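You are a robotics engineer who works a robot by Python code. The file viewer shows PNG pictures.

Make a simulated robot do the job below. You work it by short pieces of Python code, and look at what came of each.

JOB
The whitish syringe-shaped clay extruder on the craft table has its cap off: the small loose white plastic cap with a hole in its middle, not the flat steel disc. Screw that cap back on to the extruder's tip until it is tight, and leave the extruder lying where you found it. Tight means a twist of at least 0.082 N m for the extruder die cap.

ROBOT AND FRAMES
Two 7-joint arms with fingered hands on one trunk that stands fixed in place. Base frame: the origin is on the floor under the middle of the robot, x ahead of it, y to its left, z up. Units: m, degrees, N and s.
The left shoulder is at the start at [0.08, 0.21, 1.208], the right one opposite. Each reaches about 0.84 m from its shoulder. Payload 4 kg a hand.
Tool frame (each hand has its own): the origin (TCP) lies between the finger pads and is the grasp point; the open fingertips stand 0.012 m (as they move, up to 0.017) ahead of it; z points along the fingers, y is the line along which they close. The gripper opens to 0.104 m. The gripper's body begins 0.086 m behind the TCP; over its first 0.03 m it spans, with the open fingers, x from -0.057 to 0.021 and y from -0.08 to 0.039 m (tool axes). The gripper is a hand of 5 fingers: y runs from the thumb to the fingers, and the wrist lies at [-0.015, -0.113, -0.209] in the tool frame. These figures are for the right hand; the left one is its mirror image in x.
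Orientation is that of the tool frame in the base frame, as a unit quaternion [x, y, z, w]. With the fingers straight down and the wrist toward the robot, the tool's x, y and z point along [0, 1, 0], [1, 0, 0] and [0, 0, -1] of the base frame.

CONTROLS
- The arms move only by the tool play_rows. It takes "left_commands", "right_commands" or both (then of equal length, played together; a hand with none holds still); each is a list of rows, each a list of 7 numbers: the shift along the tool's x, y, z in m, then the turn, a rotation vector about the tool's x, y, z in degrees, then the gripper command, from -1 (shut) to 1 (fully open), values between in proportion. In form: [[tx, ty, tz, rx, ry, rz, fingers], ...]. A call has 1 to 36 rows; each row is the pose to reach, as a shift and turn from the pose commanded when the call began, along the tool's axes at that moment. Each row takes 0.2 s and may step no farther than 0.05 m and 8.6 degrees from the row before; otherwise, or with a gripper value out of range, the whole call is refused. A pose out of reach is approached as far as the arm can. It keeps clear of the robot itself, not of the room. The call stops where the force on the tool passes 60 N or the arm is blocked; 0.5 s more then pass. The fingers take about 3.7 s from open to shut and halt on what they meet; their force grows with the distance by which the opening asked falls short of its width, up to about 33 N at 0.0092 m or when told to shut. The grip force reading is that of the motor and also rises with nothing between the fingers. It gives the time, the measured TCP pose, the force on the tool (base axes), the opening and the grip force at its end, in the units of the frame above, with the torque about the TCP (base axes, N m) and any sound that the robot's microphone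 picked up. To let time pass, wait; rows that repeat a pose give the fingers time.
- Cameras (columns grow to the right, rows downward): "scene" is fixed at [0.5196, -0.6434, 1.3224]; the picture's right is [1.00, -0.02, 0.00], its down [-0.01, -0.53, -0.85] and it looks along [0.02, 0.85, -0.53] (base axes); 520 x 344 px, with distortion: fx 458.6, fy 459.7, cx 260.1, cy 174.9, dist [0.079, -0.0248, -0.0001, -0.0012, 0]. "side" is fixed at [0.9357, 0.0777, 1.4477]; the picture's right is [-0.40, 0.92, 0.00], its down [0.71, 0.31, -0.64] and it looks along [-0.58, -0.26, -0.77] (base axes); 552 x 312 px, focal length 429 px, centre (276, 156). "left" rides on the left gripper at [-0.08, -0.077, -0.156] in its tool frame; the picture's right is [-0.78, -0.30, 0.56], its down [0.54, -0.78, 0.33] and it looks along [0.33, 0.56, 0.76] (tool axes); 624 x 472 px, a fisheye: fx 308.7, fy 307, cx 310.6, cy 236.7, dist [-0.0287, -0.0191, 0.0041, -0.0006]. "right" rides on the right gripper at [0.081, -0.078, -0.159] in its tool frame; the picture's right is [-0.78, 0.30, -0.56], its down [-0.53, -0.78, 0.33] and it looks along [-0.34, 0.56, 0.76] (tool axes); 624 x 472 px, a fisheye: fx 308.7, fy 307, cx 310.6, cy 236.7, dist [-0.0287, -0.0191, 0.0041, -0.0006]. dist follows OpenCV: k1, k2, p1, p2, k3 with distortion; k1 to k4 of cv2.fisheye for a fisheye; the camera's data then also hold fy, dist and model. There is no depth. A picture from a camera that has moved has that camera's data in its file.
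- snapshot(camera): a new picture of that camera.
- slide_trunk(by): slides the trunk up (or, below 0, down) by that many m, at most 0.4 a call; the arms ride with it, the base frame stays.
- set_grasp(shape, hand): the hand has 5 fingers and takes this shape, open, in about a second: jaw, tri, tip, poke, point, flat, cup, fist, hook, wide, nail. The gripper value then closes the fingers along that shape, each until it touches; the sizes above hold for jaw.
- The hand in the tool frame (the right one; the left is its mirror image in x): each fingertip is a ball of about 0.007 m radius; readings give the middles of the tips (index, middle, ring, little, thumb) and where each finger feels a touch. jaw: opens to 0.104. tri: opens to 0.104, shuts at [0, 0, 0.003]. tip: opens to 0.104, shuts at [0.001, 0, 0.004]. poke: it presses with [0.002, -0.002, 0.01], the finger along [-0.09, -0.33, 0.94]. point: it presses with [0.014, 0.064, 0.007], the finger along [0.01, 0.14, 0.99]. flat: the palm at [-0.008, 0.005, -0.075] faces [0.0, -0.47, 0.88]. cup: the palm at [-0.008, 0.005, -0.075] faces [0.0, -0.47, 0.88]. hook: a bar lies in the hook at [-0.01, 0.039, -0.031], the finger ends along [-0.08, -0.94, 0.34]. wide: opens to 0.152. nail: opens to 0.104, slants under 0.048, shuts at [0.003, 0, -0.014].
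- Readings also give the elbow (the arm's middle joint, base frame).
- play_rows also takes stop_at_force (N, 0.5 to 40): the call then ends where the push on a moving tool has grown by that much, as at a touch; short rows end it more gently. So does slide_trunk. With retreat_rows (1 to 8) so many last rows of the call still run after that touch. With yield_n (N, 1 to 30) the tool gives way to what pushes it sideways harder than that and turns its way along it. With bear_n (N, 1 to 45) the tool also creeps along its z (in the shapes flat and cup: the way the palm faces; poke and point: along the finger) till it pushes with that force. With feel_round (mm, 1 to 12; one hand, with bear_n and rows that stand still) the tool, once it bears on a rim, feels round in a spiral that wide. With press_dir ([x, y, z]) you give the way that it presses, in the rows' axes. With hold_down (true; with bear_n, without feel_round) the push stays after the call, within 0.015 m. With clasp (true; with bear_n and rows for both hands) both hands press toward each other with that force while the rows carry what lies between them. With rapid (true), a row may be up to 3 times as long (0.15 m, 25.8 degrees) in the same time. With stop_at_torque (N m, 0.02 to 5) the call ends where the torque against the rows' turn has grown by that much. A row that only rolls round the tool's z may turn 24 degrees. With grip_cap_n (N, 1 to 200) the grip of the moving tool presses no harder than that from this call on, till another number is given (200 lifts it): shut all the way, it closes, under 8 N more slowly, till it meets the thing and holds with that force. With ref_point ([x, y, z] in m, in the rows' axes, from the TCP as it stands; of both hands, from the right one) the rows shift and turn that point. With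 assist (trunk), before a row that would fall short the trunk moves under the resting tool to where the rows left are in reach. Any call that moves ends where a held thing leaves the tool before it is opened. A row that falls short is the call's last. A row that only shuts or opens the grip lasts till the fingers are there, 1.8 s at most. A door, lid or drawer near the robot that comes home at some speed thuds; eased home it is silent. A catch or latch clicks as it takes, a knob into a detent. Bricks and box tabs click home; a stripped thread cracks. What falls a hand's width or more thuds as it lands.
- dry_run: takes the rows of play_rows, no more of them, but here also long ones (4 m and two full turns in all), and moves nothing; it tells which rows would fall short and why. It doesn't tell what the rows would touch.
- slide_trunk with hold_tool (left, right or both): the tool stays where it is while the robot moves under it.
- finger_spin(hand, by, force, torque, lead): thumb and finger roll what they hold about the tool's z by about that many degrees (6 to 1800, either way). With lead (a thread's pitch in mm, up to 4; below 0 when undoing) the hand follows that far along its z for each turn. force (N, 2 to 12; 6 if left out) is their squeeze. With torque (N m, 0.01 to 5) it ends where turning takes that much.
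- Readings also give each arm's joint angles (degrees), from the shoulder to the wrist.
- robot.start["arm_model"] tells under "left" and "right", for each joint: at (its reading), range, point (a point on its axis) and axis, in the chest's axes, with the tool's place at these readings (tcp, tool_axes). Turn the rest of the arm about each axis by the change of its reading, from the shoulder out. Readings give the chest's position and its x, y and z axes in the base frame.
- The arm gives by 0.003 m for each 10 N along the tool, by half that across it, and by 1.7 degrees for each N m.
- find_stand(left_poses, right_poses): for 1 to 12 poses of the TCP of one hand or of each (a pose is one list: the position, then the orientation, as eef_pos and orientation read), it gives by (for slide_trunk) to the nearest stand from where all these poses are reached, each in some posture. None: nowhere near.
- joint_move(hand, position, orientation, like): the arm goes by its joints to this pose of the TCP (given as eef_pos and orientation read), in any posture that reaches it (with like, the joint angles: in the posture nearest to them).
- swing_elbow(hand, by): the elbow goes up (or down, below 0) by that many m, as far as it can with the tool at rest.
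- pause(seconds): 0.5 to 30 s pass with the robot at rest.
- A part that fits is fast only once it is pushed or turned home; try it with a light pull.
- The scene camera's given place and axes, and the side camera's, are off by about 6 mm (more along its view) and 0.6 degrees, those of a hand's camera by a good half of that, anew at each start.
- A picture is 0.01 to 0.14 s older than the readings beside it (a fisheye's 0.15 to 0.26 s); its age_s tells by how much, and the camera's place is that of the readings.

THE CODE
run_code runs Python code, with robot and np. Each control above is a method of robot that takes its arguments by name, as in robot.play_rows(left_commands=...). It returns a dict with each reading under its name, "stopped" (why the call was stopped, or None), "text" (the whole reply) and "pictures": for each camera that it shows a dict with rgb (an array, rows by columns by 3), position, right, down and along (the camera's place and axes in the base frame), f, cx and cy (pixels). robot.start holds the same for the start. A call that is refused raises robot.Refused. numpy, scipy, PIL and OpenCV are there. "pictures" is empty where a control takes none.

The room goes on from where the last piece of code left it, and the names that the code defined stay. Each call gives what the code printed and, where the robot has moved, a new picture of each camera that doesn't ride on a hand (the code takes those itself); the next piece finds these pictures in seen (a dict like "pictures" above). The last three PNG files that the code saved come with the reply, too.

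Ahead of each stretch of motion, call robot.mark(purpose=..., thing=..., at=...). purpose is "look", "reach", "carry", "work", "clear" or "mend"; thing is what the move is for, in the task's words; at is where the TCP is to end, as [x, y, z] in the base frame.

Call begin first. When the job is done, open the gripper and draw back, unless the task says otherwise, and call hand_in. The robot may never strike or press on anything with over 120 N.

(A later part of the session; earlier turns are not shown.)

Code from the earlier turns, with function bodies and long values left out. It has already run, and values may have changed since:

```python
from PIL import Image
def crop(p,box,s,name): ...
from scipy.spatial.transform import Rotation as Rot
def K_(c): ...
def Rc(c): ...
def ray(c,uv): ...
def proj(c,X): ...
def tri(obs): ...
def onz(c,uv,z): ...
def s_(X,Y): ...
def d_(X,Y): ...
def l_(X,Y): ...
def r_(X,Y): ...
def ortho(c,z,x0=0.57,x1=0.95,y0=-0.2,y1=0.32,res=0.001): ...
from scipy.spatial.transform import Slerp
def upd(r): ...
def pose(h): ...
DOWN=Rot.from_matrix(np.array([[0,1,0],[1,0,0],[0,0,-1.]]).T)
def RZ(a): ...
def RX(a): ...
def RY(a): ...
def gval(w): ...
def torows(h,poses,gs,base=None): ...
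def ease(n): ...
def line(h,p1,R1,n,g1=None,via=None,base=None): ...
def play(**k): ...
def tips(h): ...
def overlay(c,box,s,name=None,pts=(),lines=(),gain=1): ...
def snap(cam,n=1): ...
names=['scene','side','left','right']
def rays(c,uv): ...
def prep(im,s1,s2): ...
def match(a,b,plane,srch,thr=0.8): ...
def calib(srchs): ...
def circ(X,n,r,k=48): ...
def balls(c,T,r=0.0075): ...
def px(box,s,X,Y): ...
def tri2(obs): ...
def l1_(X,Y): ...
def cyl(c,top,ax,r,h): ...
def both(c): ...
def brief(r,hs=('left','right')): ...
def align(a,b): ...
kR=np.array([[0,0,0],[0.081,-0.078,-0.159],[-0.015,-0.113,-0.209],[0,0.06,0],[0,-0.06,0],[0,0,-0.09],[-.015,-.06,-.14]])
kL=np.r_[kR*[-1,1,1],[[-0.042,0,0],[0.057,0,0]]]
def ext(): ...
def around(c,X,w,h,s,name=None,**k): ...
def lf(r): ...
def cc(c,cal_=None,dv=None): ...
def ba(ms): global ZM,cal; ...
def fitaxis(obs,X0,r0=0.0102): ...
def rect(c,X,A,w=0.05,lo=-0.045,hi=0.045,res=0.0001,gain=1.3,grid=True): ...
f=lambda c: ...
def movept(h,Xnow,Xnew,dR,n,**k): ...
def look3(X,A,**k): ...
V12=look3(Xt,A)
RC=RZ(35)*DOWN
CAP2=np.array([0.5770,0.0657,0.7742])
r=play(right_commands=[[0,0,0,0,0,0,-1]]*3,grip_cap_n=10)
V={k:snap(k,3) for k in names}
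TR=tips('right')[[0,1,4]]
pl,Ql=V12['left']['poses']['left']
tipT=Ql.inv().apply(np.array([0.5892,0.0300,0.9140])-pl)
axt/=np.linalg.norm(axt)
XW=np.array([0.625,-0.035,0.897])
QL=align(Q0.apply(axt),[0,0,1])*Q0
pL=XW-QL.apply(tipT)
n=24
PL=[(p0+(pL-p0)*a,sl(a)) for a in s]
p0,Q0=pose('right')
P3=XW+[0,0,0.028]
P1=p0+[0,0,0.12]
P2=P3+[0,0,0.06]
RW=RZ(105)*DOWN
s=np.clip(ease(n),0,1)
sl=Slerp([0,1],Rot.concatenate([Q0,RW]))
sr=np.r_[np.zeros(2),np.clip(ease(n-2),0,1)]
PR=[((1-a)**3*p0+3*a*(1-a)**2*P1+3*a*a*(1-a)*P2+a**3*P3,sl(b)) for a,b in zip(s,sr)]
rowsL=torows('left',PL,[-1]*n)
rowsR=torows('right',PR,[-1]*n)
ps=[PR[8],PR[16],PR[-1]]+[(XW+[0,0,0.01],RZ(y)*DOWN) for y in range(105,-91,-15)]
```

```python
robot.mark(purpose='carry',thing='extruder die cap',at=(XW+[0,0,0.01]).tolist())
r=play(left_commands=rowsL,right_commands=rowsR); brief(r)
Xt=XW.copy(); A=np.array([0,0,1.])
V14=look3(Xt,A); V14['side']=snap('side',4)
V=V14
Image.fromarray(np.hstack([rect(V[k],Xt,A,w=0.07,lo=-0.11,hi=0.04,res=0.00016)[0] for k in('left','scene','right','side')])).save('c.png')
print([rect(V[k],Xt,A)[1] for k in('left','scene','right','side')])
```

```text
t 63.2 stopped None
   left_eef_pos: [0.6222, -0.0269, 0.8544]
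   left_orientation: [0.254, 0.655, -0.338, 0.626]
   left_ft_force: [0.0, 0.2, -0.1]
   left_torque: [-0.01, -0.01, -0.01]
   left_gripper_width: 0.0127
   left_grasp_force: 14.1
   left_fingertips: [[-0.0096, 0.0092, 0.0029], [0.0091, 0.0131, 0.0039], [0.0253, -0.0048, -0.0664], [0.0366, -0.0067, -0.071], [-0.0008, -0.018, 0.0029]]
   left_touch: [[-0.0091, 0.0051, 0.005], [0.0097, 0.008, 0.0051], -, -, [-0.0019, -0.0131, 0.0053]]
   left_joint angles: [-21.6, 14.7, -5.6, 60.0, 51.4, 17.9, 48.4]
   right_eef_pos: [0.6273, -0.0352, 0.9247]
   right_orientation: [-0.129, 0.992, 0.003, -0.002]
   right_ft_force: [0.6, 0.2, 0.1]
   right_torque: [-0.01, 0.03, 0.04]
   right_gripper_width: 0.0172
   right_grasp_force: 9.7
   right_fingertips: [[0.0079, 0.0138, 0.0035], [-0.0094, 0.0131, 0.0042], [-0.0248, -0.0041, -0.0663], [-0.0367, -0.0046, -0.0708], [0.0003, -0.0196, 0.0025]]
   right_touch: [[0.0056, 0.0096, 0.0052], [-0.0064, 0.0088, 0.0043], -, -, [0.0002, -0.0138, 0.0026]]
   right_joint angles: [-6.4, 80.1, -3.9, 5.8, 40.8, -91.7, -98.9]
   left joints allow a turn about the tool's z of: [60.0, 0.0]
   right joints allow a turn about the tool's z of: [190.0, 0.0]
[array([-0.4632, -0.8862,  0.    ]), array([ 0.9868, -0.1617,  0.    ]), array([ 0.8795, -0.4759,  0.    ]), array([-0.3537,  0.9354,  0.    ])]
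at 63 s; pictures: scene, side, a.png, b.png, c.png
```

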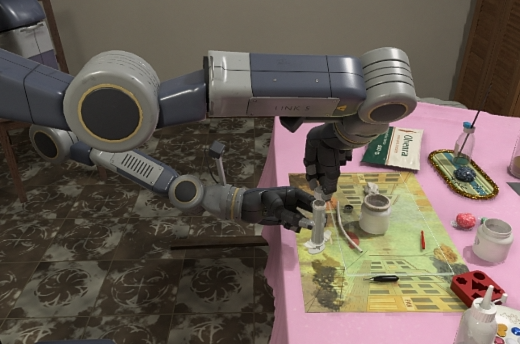

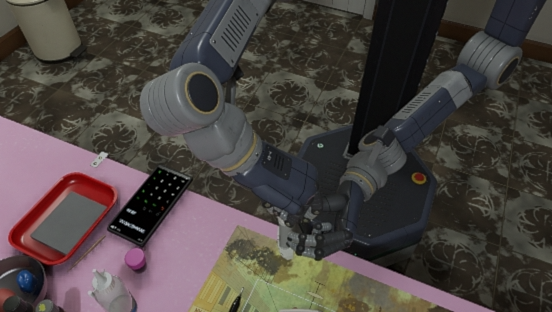

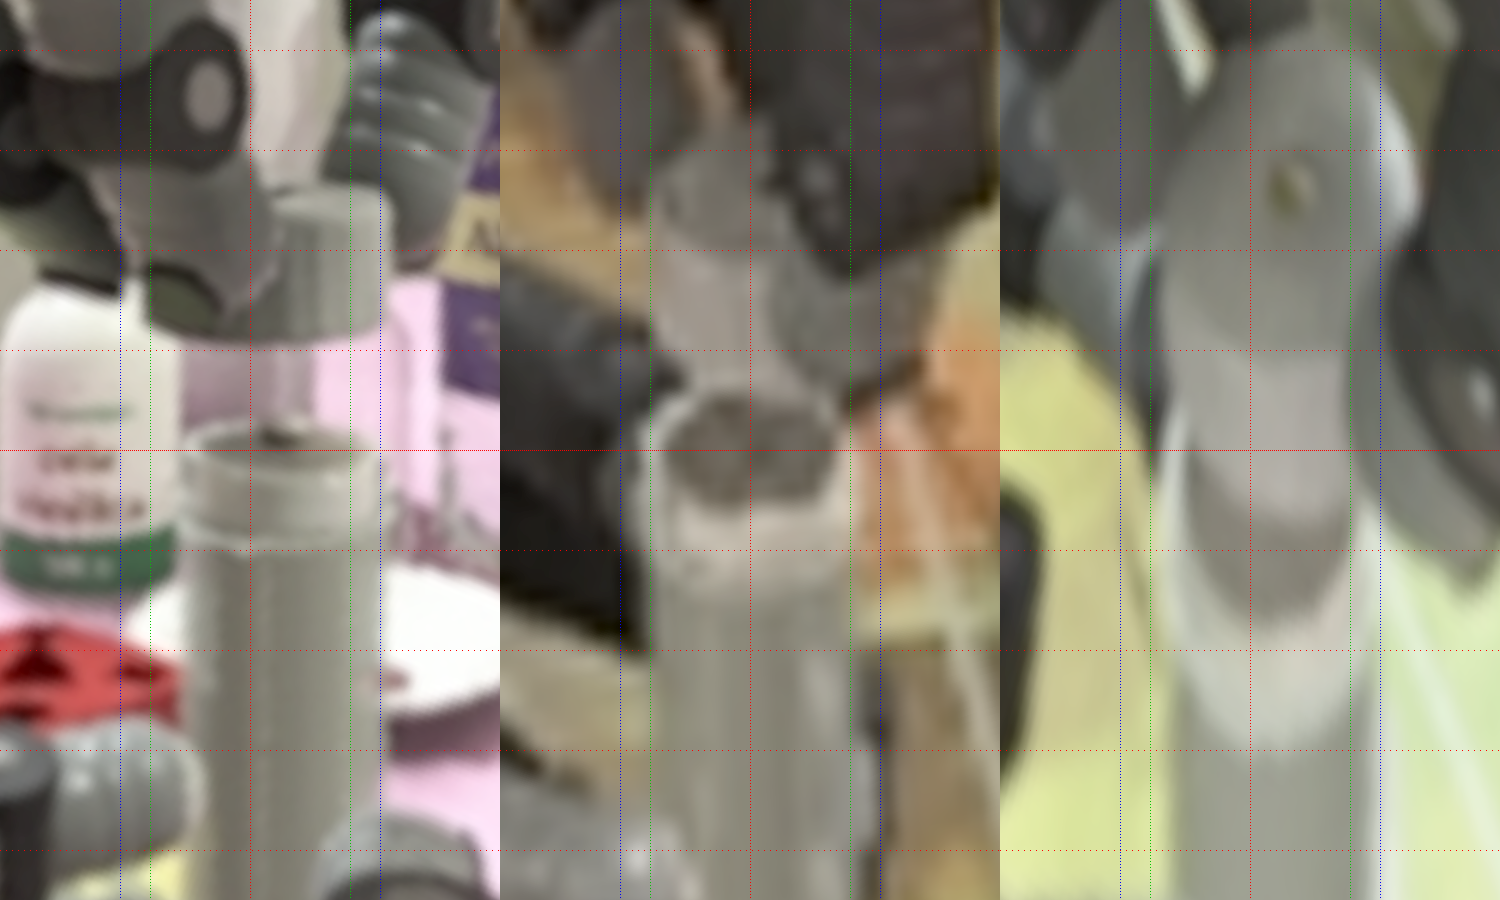

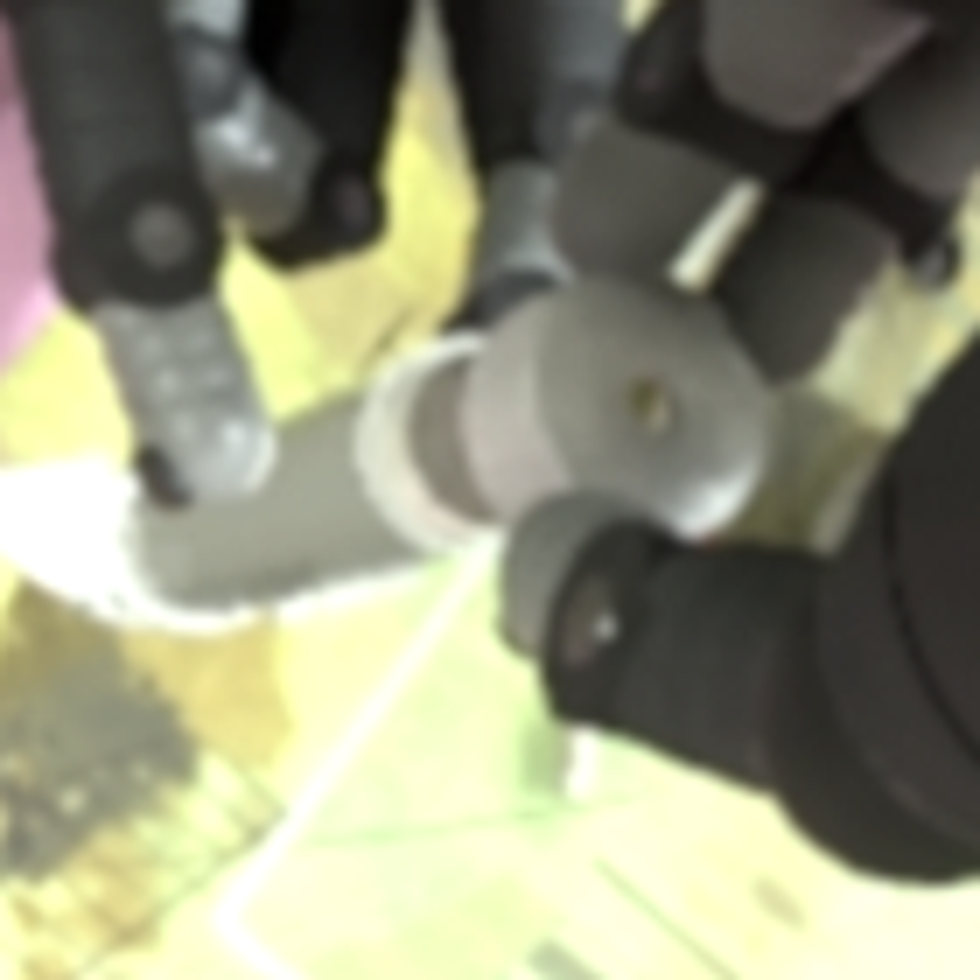

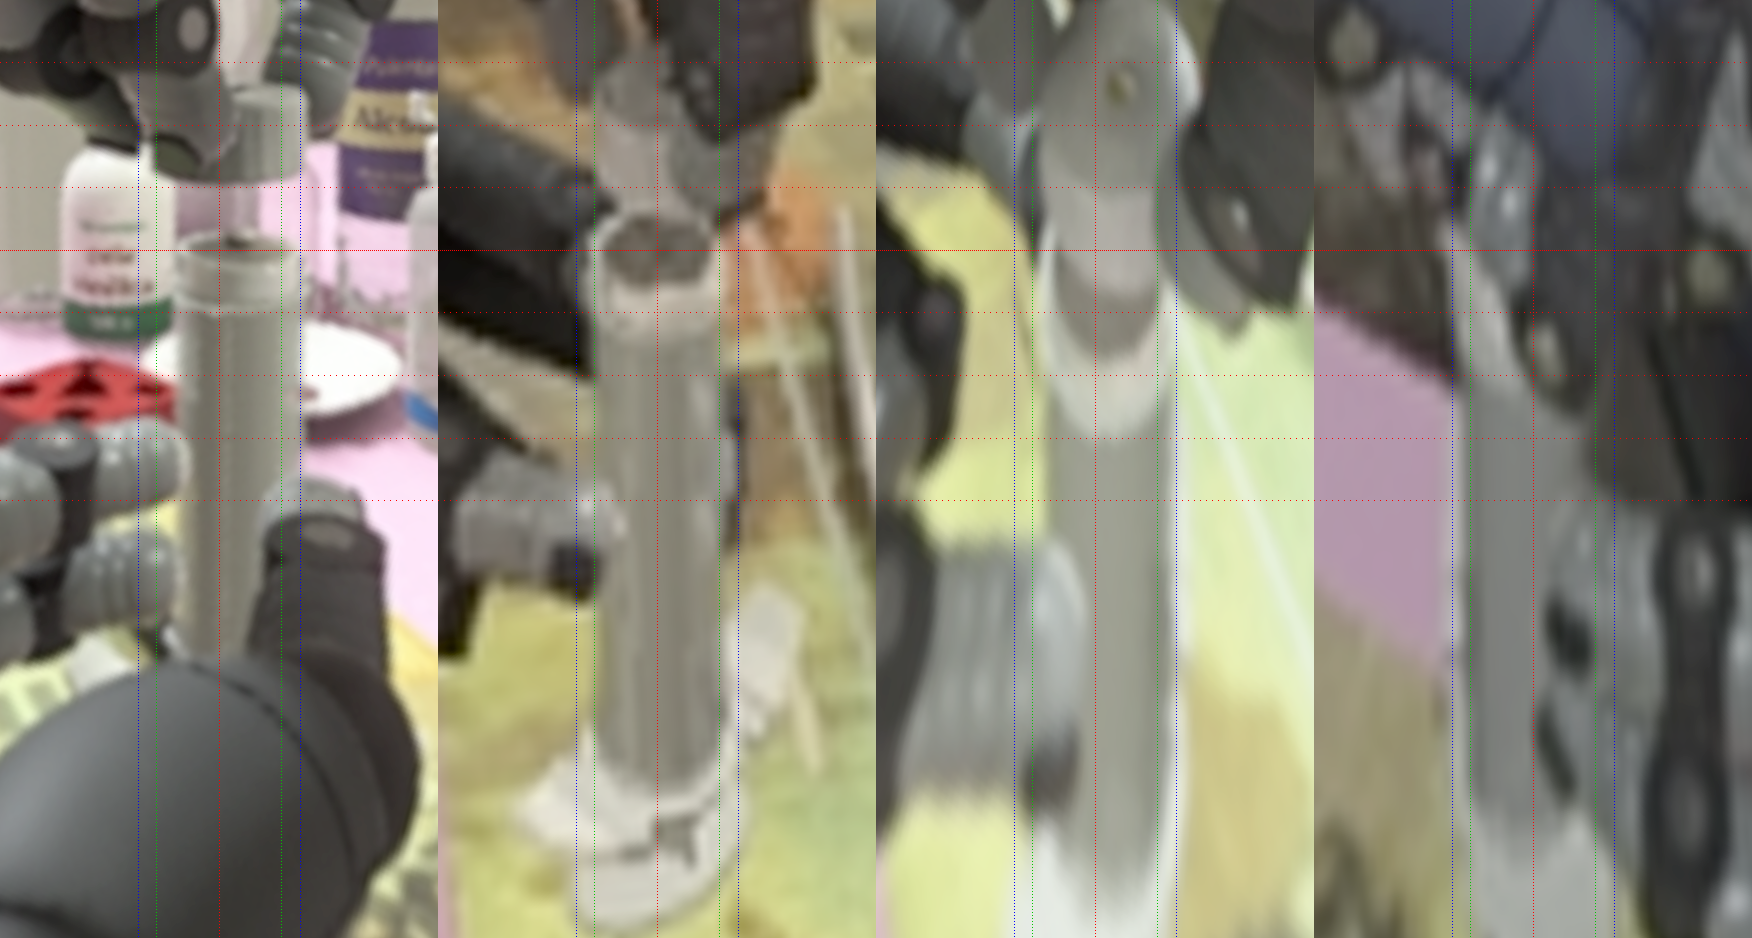

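```python
capT=np.array([0.0,-0.0013,-0.0012])
p,Q=pose('right'); Xc=p+Q.apply(capT)
r=movept('right',Xc,Xc+np.array([-0.00245,-0.0004,-0.0095]),RZ(-13),6,stop_at_force=3); brief(r,['right'])
def look3(X,A,**k):
    snap('right'); V={k_:snap(k_,4) for k_ in('right','left','scene')}
    o=[rect(V[k_],X,A,**k) for k_ in('left','scene','right')]; print([x[1][:2] for x in o])
    Image.fromarray(np.hstack([x[0] for x in o])).save('a.png')
    overlay(V['right'],(215,235,355,375),5,'b.png',gain=1.2)
    return V
Xt=np.array([0.6252,-0.0378,0.898])
V15=look3(Xt,A,lo=-0.035,hi=0.03)
```

```text
t 64.7 stopped None
   right_eef_pos: [0.6251, -0.0369, 0.9146]
   right_orientation: [-0.02, 1.0, 0.002, -0.003]
   right_ft_force: [0.1, -0.5, -0.2]
   right_torque: [0.01, 0.0, 0.02]
   right_gripper_width: 0.0177
   right_grasp_force: 9.9
   right_fingertips: [[0.0079, 0.0138, 0.0035], [-0.0087, 0.0132, 0.0036], [-0.0248, -0.0041, -0.0663], [-0.0367, -0.0046, -0.0708], [0.0003, -0.0196, 0.0025]]
   right_touch: [[0.0065, 0.0089, 0.0045], [-0.0071, 0.0088, 0.0033], -, -, [-0.0015, -0.0136, 0.0028]]
   right_joint angles: [-5.4, 67.3, -2.8, 28.9, 39.8, -92.5, -82.6]
   right joints allow a turn about the tool's z of: [170.0, -10.0]
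[array([-0.4742, -0.8804]), array([ 0.9867, -0.1628]), array([ 0.7348, -0.6783])]
at 65 s; pictures: scene, side, a.png, b.png
```

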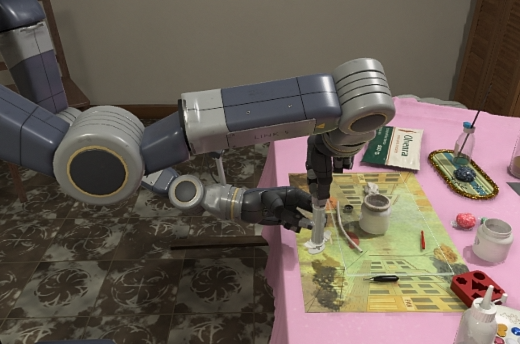

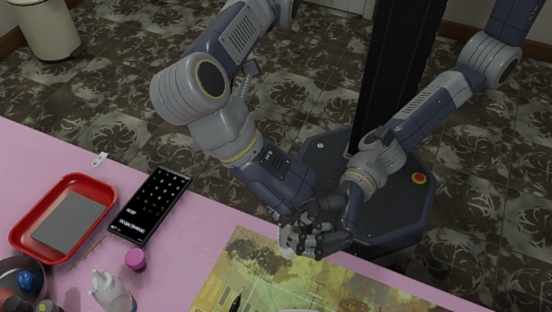

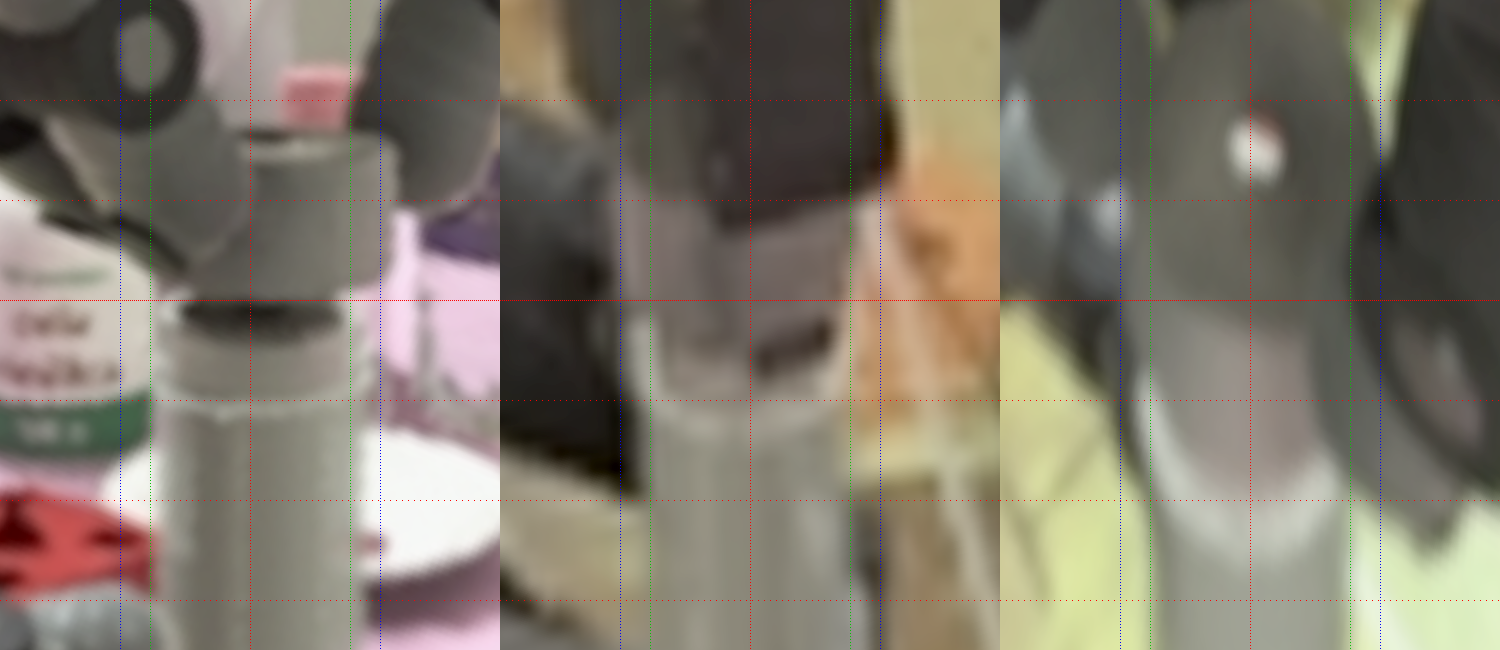

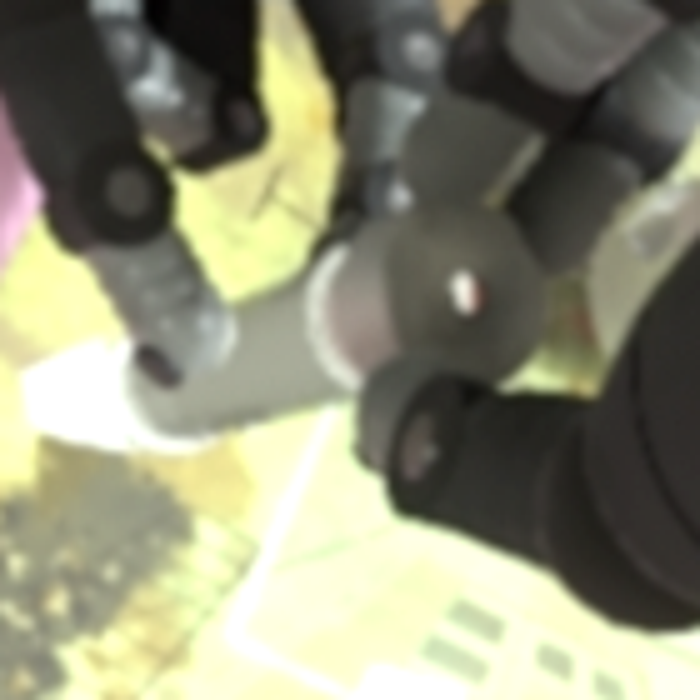

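```python
p,Q=pose('right'); d=Q.inv().apply([0,0.0012,0])
r=play(right_commands=[[float(d[0]),float(d[1]),0,0,0,0,-1]]*9,bear_n=3.5); brief(r)
V16=look3(Xt,A,lo=-0.035,hi=0.03)
```

```text
t 67.0 stopped None
   left_eef_pos: [0.6221, -0.0257, 0.8531]
   left_orientation: [0.254, 0.656, -0.338, 0.626]
   left_ft_force: [0.4, 0.0, -4.2]
   left_mean force: [-0.29, 0.38, -2.13]
   left_torque: [0.06, -0.01, -0.01]
   left_gripper_width: 0.0128
   left_grasp_force: 14.2
   left_fingertips: [[-0.0096, 0.0092, 0.0029], [0.0088, 0.0127, 0.0036], [0.0253, -0.0048, -0.0664], [0.0366, -0.0067, -0.071], [0.0002, -0.0168, 0.0031]]
   left_touch: [[-0.0083, 0.0048, 0.0046], [0.0092, 0.0077, 0.0043], -, -, [-0.0012, -0.0125, 0.0048]]
   left_joint angles: [-21.3, 14.7, -5.8, 59.9, 51.0, 17.9, 48.9]
   right_eef_pos: [0.6257, -0.0346, 0.909]
   right_orientation: [-0.022, 1.0, 0.003, -0.002]
   right_ft_force: [-0.4, 0.6, 2.4]
   right_mean force: [0.04, -0.29, 1.78]
   right_torque: [-0.01, 0.01, 0.0]
   right_gripper_width: 0.0182
   right_grasp_force: 10.3
   right_fingertips: [[0.0082, 0.0133, 0.005], [-0.0087, 0.0132, 0.0036], [-0.0248, -0.0041, -0.0663], [-0.0367, -0.0046, -0.0708], [-0.0013, -0.0186, 0.0033]]
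   right_touch: [[0.0061, 0.0093, 0.0038], [-0.007, 0.0091, 0.0034], -, -, [-0.0011, -0.0145, 0.0031]]
   right_joint angles: [-5.6, 67.2, -2.8, 27.9, 39.8, -91.5, -83.3]
   right joints allow a turn about the tool's z of: [170.0, -10.0]
[array([-0.4785, -0.8781]), array([ 0.9867, -0.1628]), array([ 0.731 , -0.6824])]
at 67 s; pictures: scene, side, a.png, b.png
```

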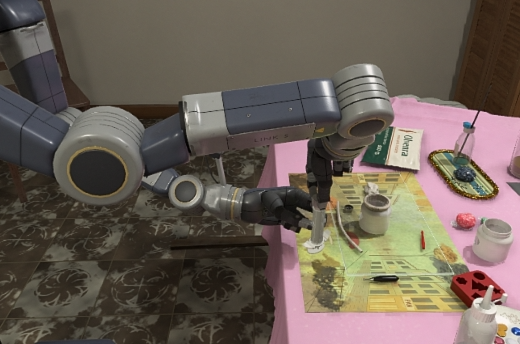

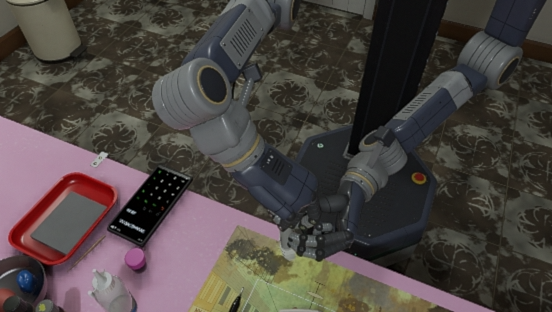

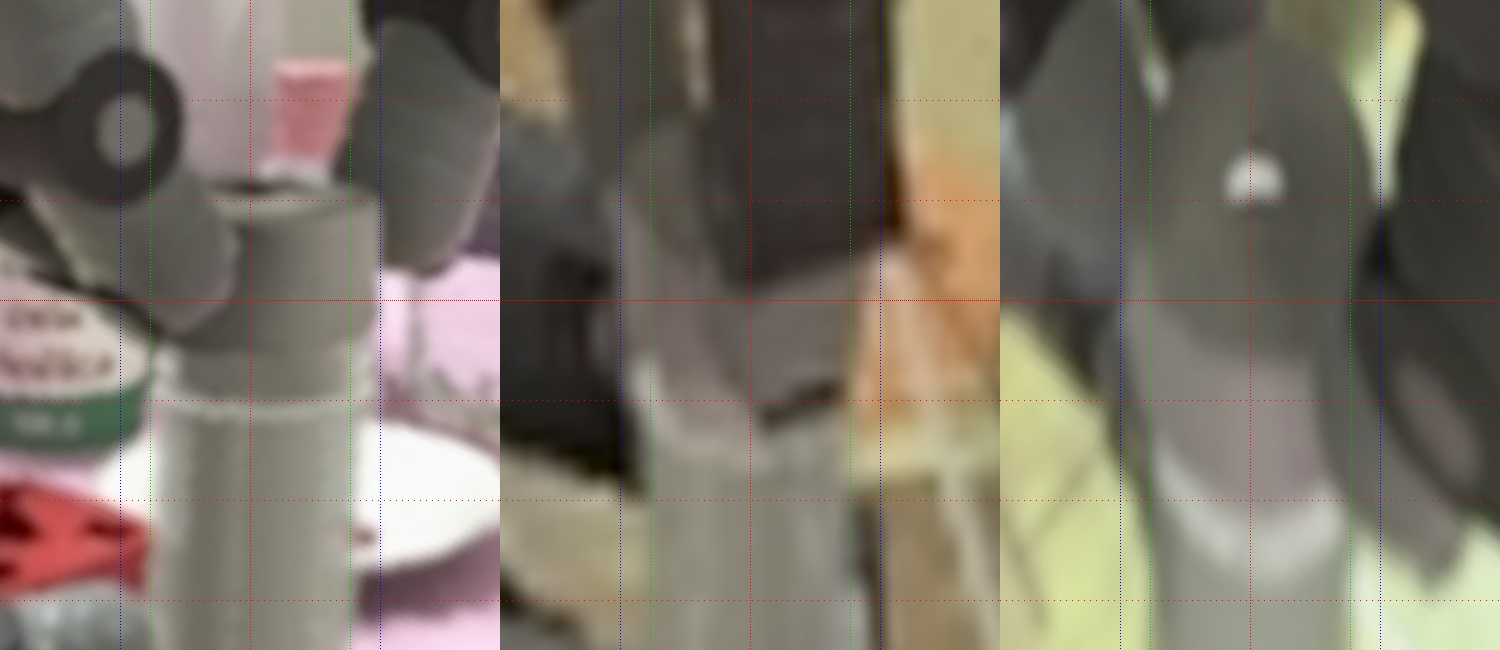

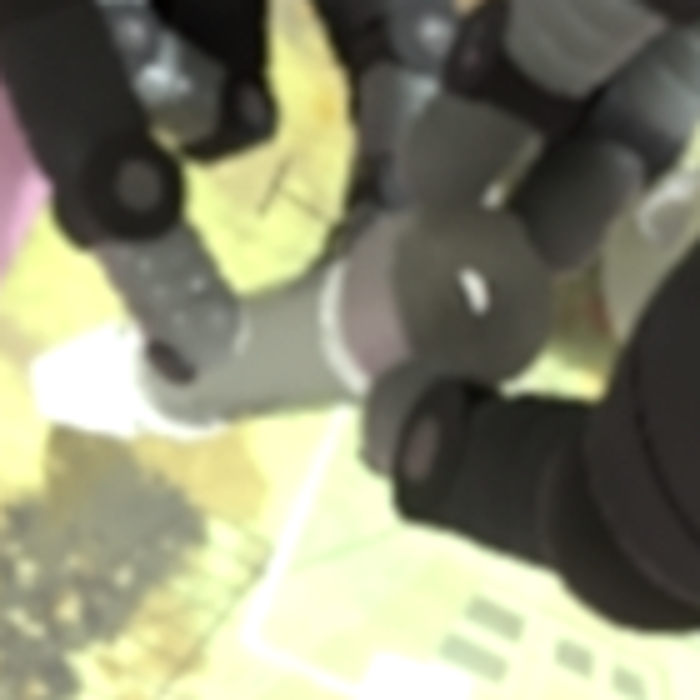

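```python
robot.mark(purpose='work',thing='extruder die cap',at=(pose('right')[0]-A*0.004).tolist())
def yawR(): 
    y=pose('right')[1].apply([0,1,0]); return round(float(np.degrees(np.arctan2(y[1],y[0]))),1)
r=play(right_commands=[[0,0,0,0,0,float(a),-1] for a in 85*ease(14)],bear_n=3.5,stop_at_torque=0.07,ref_point=[-0.0004,-0.0012,0.005]); brief(r); print(yawR())
V17=look3(Xt,A,lo=-0.035,hi=0.03)
```

```text
t 70.3 stopped None
   left_eef_pos: [0.6219, -0.0261, 0.853]
   left_orientation: [0.254, 0.656, -0.338, 0.626]
   left_ft_force: [-0.7, 1.1, -3.1]
   left_torque: [0.03, 0.04, -0.04]
   left_gripper_width: 0.0122
   left_grasp_force: 13.8
   left_fingertips: [[-0.0096, 0.0092, 0.0029], [0.0086, 0.0114, 0.0036], [0.0253, -0.0048, -0.0664], [0.0366, -0.0067, -0.071], [-0.001, -0.017, 0.0024]]
   left_touch: [[-0.0088, 0.0047, 0.0052], [0.0088, 0.0081, 0.0052], -, -, [-0.0016, -0.0132, 0.0049]]
   left_joint angles: [-21.3, 14.7, -5.9, 59.8, 50.9, 18.0, 49.0]
   right_eef_pos: [0.6266, -0.0345, 0.9031]
   right_orientation: [0.663, 0.749, 0.002, 0.0]
   right_ft_force: [0.9, -1.4, 5.0]
   right_torque: [0.01, 0.01, 0.02]
   right_gripper_width: 0.0171
   right_grasp_force: 10.2
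   right_fingertips: [[0.0077, 0.0141, 0.0041], [-0.009, 0.0135, 0.0043], [-0.0248, -0.0041, -0.0663], [-0.0367, -0.0046, -0.0708], [-0.0005, -0.0191, 0.0035]]
   right_touch: [[0.0056, 0.0084, 0.0033], [-0.0062, 0.0089, 0.004], -, -, [-0.0004, -0.014, 0.0036]]
   right_joint angles: [-17.2, 42.9, -2.3, 71.0, -6.1, -77.2, 12.0]
   right joints allow a turn about the tool's z of: [90.0, -90.0]
7.0
[array([-0.4772, -0.8788]), array([ 0.9867, -0.1628]), array([-0.6305, -0.7762])]
at 70 s; pictures: scene, side, a.png, b.png
```

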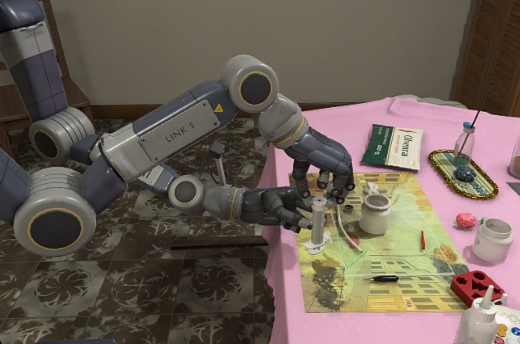

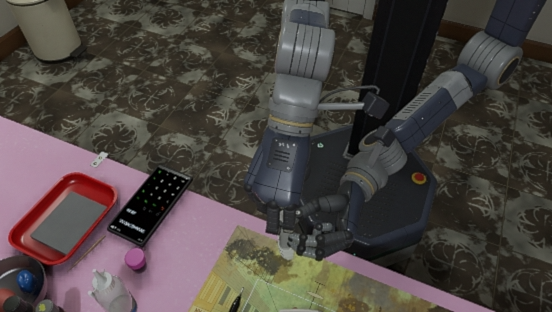

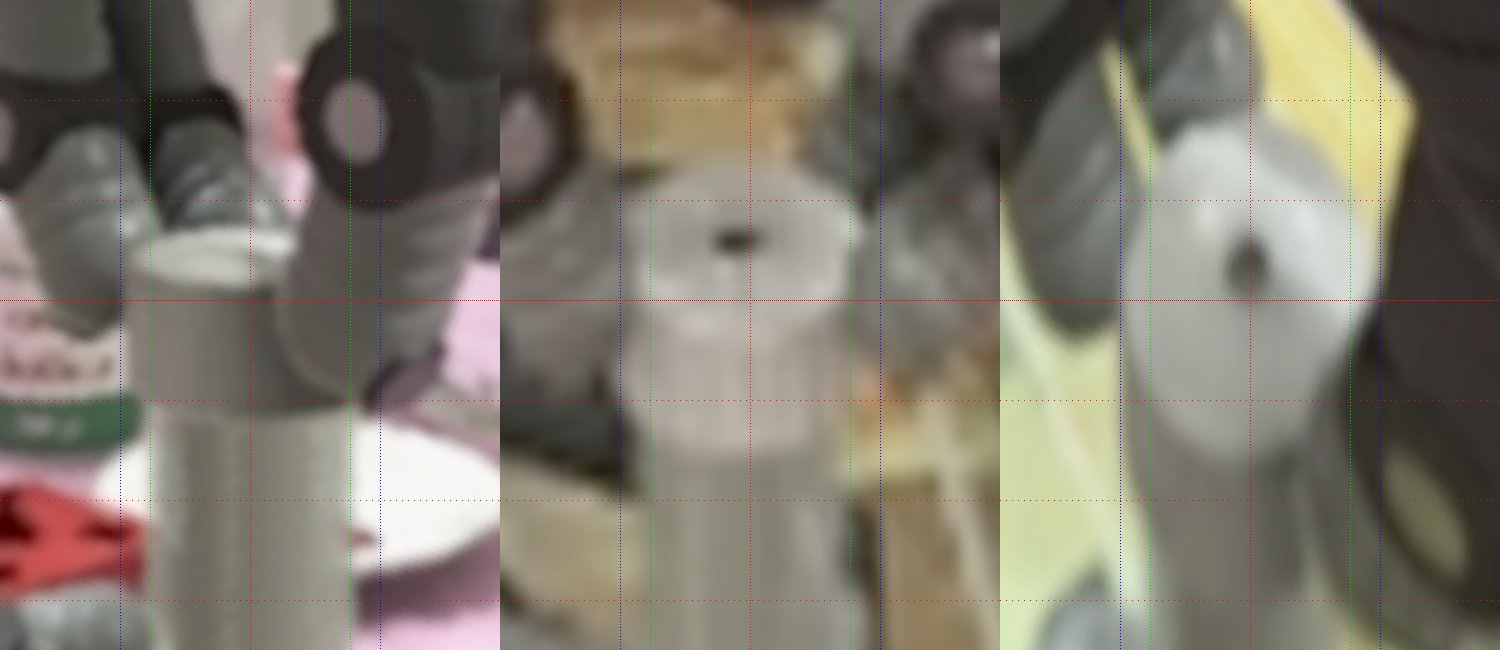

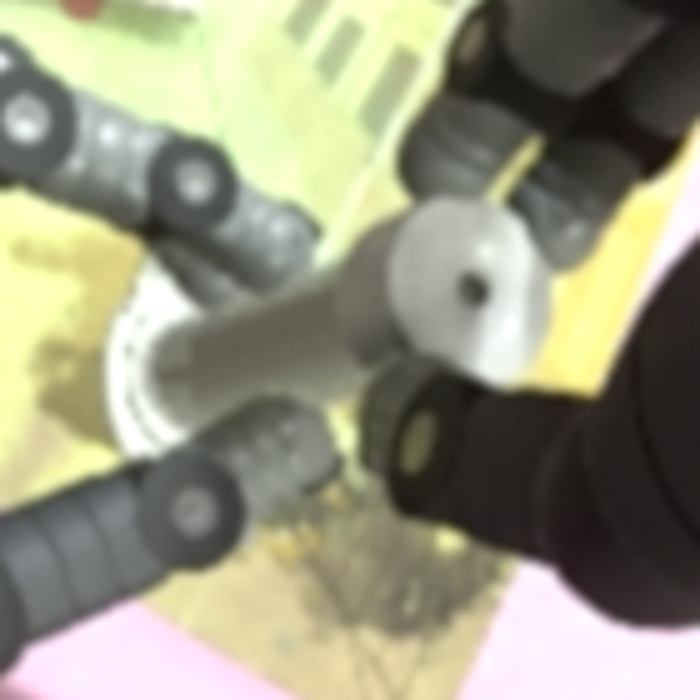

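```python
r=play(right_commands=[[0,0,0,0,0,float(a),-1] for a in 68*ease(10)],bear_n=3,stop_at_torque=0.07,ref_point=[-0.0004,-0.0012,0.005]); brief(r); print(yawR())
V18=look3(Xt,A,lo=-0.035,hi=0.03)
def wings(Vs): Image.fromarray(np.hstack([overlay(v['scene'],(292,190,342,262),9,gain=1.1) for v in Vs])).save('c.png')
wings([V16,V17,V18])
```

```text
t 72.8 stopped None
   left_eef_pos: [0.6219, -0.0259, 0.853]
   left_orientation: [0.256, 0.654, -0.339, 0.626]
   left_ft_force: [0.1, 0.6, -2.8]
   left_torque: [-0.01, 0.02, -0.01]
   left_gripper_width: 0.0129
   left_grasp_force: 13.9
   left_fingertips: [[-0.0092, 0.0099, 0.003], [0.0081, 0.0128, 0.0038], [0.0253, -0.0048, -0.0664], [0.0366, -0.0067, -0.071], [-0.001, -0.017, 0.0024]]
   left_touch: [[-0.0093, 0.0053, 0.0052], [0.0086, 0.0081, 0.0053], -, -, [-0.0003, -0.0116, 0.0042]]
   left_joint angles: [-21.3, 14.7, -5.9, 59.8, 51.0, 18.0, 49.0]
   right_eef_pos: [0.626, -0.0354, 0.9023]
   right_orientation: [0.968, 0.25, 0.002, -0.001]
   right_ft_force: [-0.5, -1.1, 4.0]
   right_torque: [0.01, -0.01, 0.04]
   right_gripper_width: 0.0167
   right_grasp_force: 9.7
   right_fingertips: [[0.0077, 0.0141, 0.0041], [-0.009, 0.0135, 0.0043], [-0.0248, -0.0041, -0.0663], [-0.0367, -0.0046, -0.0708], [-0.0005, -0.0191, 0.0035]]
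   right_touch: [[0.0054, 0.009, 0.004], [-0.0061, 0.0086, 0.0041], -, -, [0.0003, -0.0135, 0.0031]]
   right_joint angles: [-29.5, 60.3, 0.8, 39.7, -38.1, -97.8, 84.2]
   right joints allow a turn about the tool's z of: [20.0, -160.0]
-61.0
[array([-0.4781, -0.8783]), array([ 0.9867, -0.1628]), array([-0.9591,  0.283 ])]
at 73 s; pictures: scene, side, a.png, b.png, c.png
```

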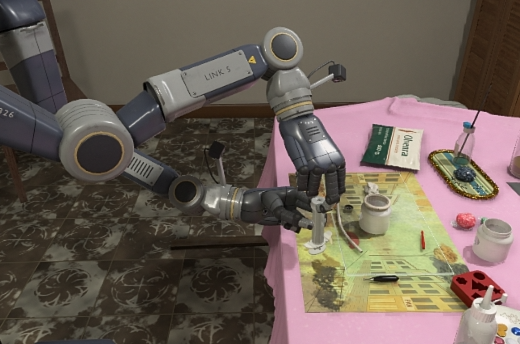

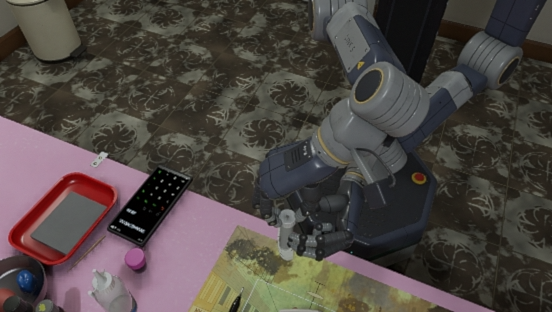

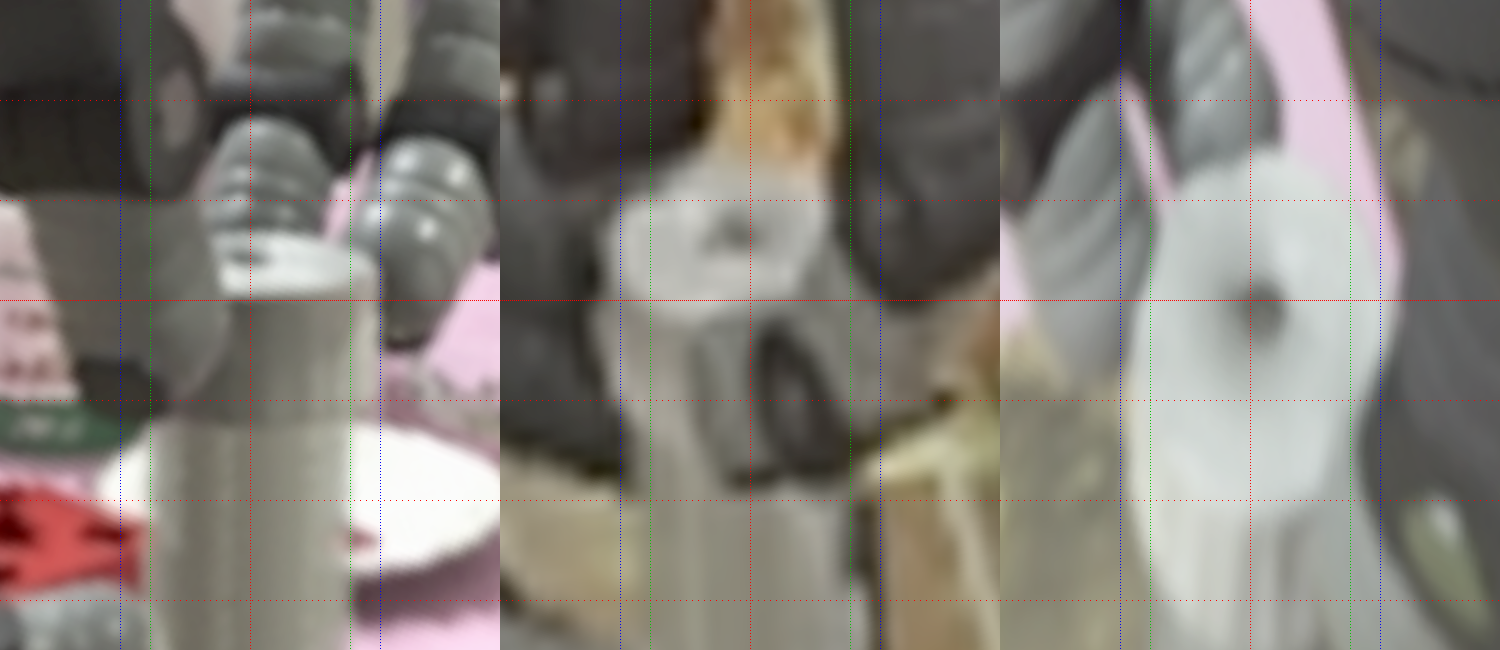

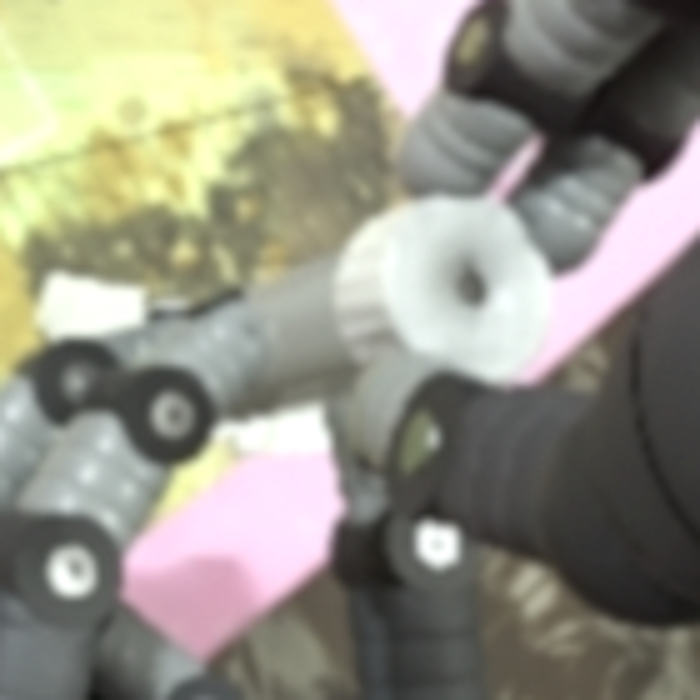

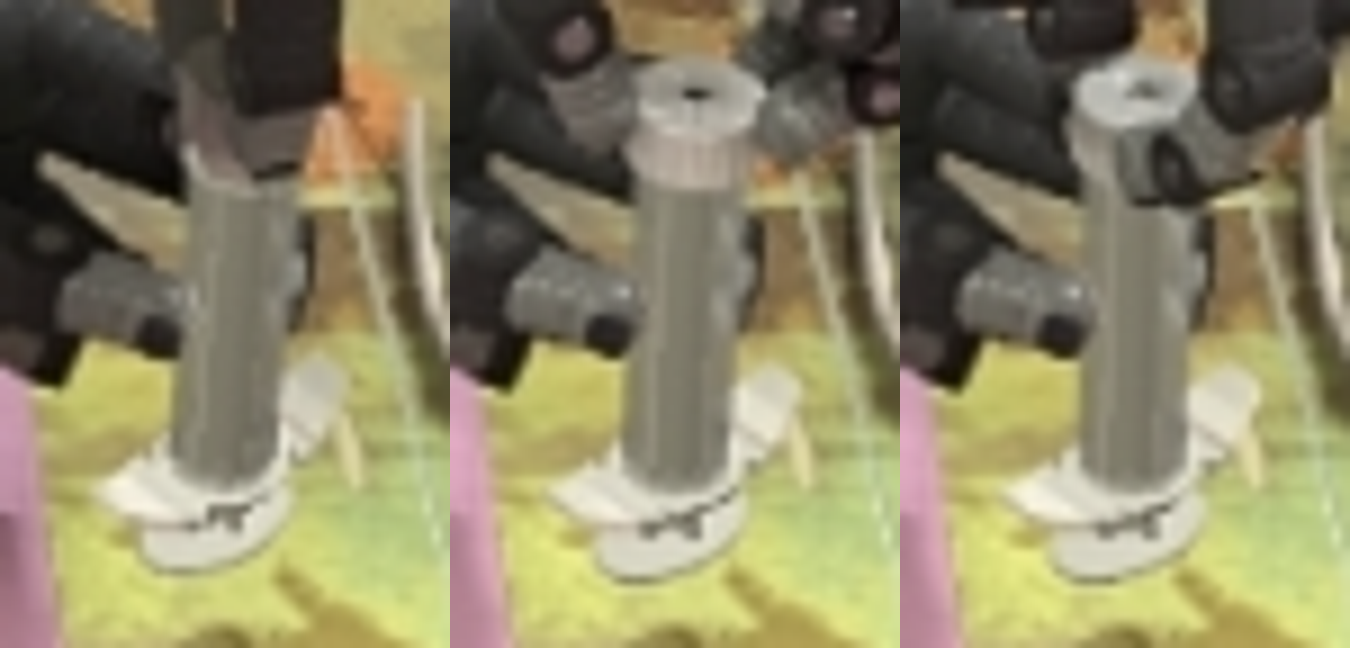

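```python
def windback(deg,n,up=0.0015):
    g=gval(0.034)
    rows=[[0,0,-up,0,0,0,-1],[0,0,-up,0,0,0,g]]+[[0,0,-up,0,0,float(-a),g] for a in deg*ease(n)]
    return play(right_commands=rows,ref_point=[-0.0004,-0.0012,0.005])
r=windback(136,13); brief(r); print(yawR())
V19=look3(Xt,A,lo=-0.035,hi=0.03)
```

```text
t 77.0 stopped None
   left_eef_pos: [0.6224, -0.0273, 0.8546]
   left_orientation: [0.256, 0.654, -0.339, 0.626]
   left_ft_force: [-0.7, -0.2, -0.6]
   left_torque: [-0.02, 0.02, 0.01]
   left_gripper_width: 0.0129
   left_grasp_force: 14.2
   left_fingertips: [[-0.0088, 0.0097, 0.0045], [0.0081, 0.0128, 0.0038], [0.0253, -0.0048, -0.0664], [0.0366, -0.0067, -0.071], [-0.001, -0.017, 0.0024]]
   left_touch: [[-0.0102, 0.0043, 0.0048], [0.0092, 0.0085, 0.0058], -, -, [-0.0016, -0.0117, 0.0054]]
   left_joint angles: [-21.4, 14.7, -5.7, 59.9, 51.1, 18.0, 48.7]
   right_eef_pos: [0.6257, -0.0342, 0.9043]
   right_orientation: [0.129, 0.992, 0.003, -0.003]
   right_ft_force: [-0.3, 0.0, 1.1]
   right_torque: [-0.01, 0.0, 0.01]
   right_gripper_width: 0.0338
   right_grasp_force: 0.1
   right_fingertips: [[0.0072, 0.0242, 0.0048], [-0.0085, 0.0238, 0.0046], [-0.0252, -0.0069, -0.0561], [-0.0369, -0.0089, -0.0627], [-0.0008, -0.0252, 0.0026]]
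   right_joint angles: [-5.7, 57.7, -2.3, 44.7, 36.3, -87.1, -64.9]
   right joints allow a turn about the tool's z of: [160.0, -30.0]
75.2
[array([-0.4783, -0.8782]), array([ 0.9867, -0.1628]), array([ 0.4854, -0.8743])]
at 77 s; pictures: scene, side, a.png, b.png
```

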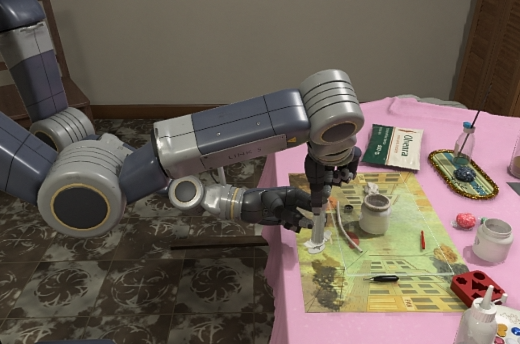

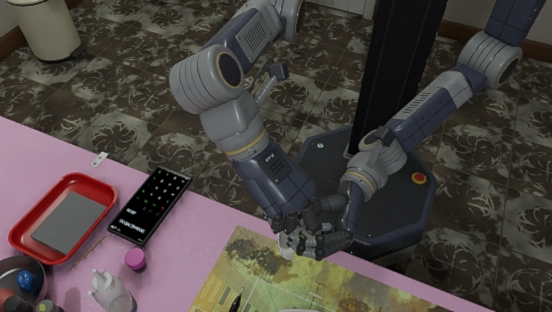

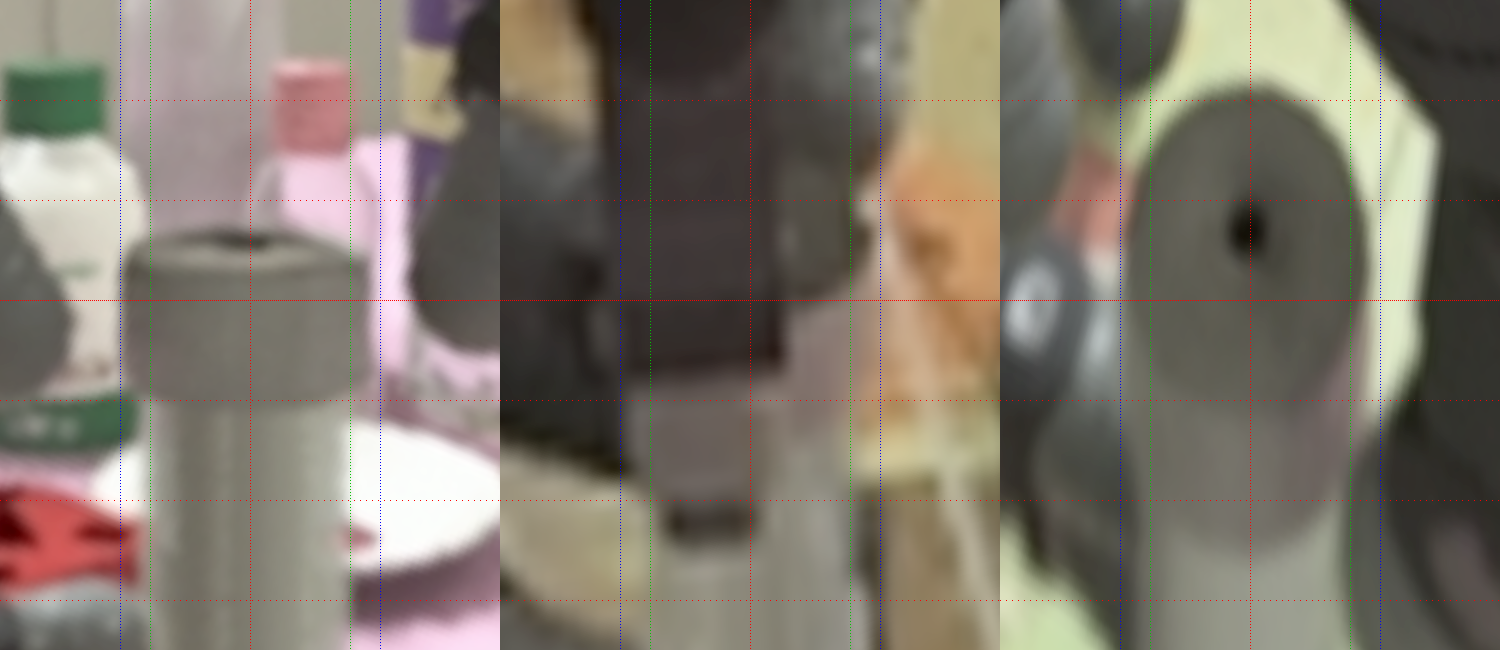

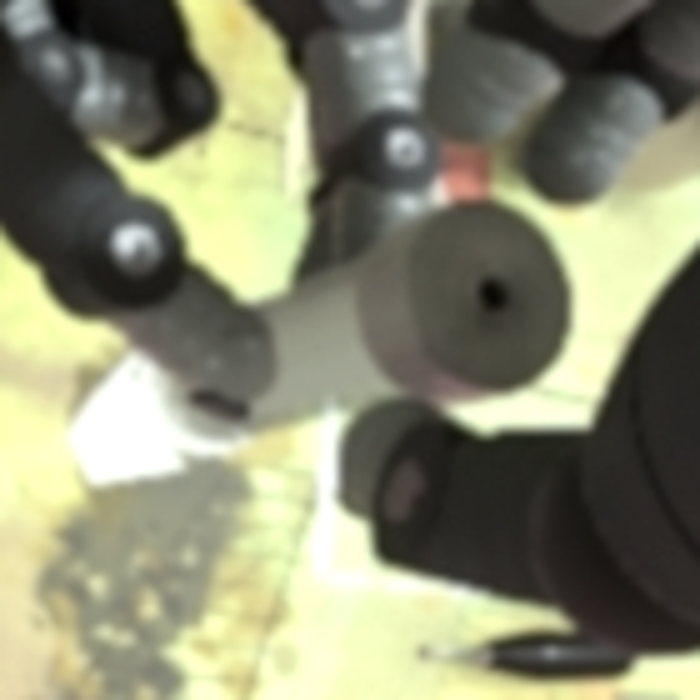

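```python
r=play(right_commands=[[-0.0023,0.0003,0.0003,0,0,0,gval(0.03)],[-0.0023,0.0003,0.0003,0,0,0,-1]],grip_cap_n=12); print(r['right_grasp_force'],r.get('right_touch'))
r=play(right_commands=[[0,0,0,0,0,float(a),-1] for a in 135*ease(20)],bear_n=2.5,stop_at_torque=0.06,ref_point=[-0.0004,-0.0012,0.005]); brief(r); print(yawR())
V20=look3(Xt,A,lo=-0.035,hi=0.03); wings([V18,V19,V20])
```

```text
11.7 [[0.0061, 0.0077, 0.0029], [-0.006, 0.0095, 0.0034], None, None, [0.0002, -0.0148, 0.0024]]
t 83.2 stopped None
   left_eef_pos: [0.6221, -0.0272, 0.8532]
   left_orientation: [0.256, 0.654, -0.339, 0.626]
   left_ft_force: [-0.3, 1.3, -3.1]
   left_torque: [0.0, -0.02, 0.03]
   left_gripper_width: 0.013
   left_grasp_force: 14.0
   left_fingertips: [[-0.0088, 0.0097, 0.0045], [0.0091, 0.0132, 0.0038], [0.0253, -0.0048, -0.0664], [0.0366, -0.0067, -0.071], [-0.001, -0.017, 0.0024]]
   left_touch: [[-0.0077, 0.0062, 0.0053], [0.0084, 0.0072, 0.0046], -, -, [-0.001, -0.0124, 0.0045]]
   left_joint angles: [-21.3, 14.7, -5.9, 59.9, 50.9, 18.0, 49.0]
   right_eef_pos: [0.6281, -0.0358, 0.8985]
   right_orientation: [0.965, 0.26, 0.0, 0.0]
   right_ft_force: [0.3, -0.9, 2.3]
   right_torque: [-0.02, -0.03, 0.01]
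   right_gripper_width: 0.0173
   right_grasp_force: 11.1
   right_fingertips: [[0.0091, 0.0119, 0.0035], [-0.01, 0.0119, 0.0026], [-0.0241, -0.0053, -0.066], [-0.0374, -0.005, -0.0714], [0.0007, -0.0199, 0.0024]]
   right_touch: [[0.0059, 0.0081, 0.0029], [-0.0068, 0.0084, 0.0035], -, -, [0.0003, -0.015, 0.0018]]
   right_joint angles: [-29.1, 60.2, 0.2, 39.0, -37.6, -96.5, 83.5]
   right joints allow a turn about the tool's z of: [20.0, -160.0]
-59.8
[array([-0.4825, -0.8759]), array([ 0.9867, -0.1628]), array([-0.9595,  0.2818])]
at 83 s; pictures: scene, side, a.png, b.png, c.png
```

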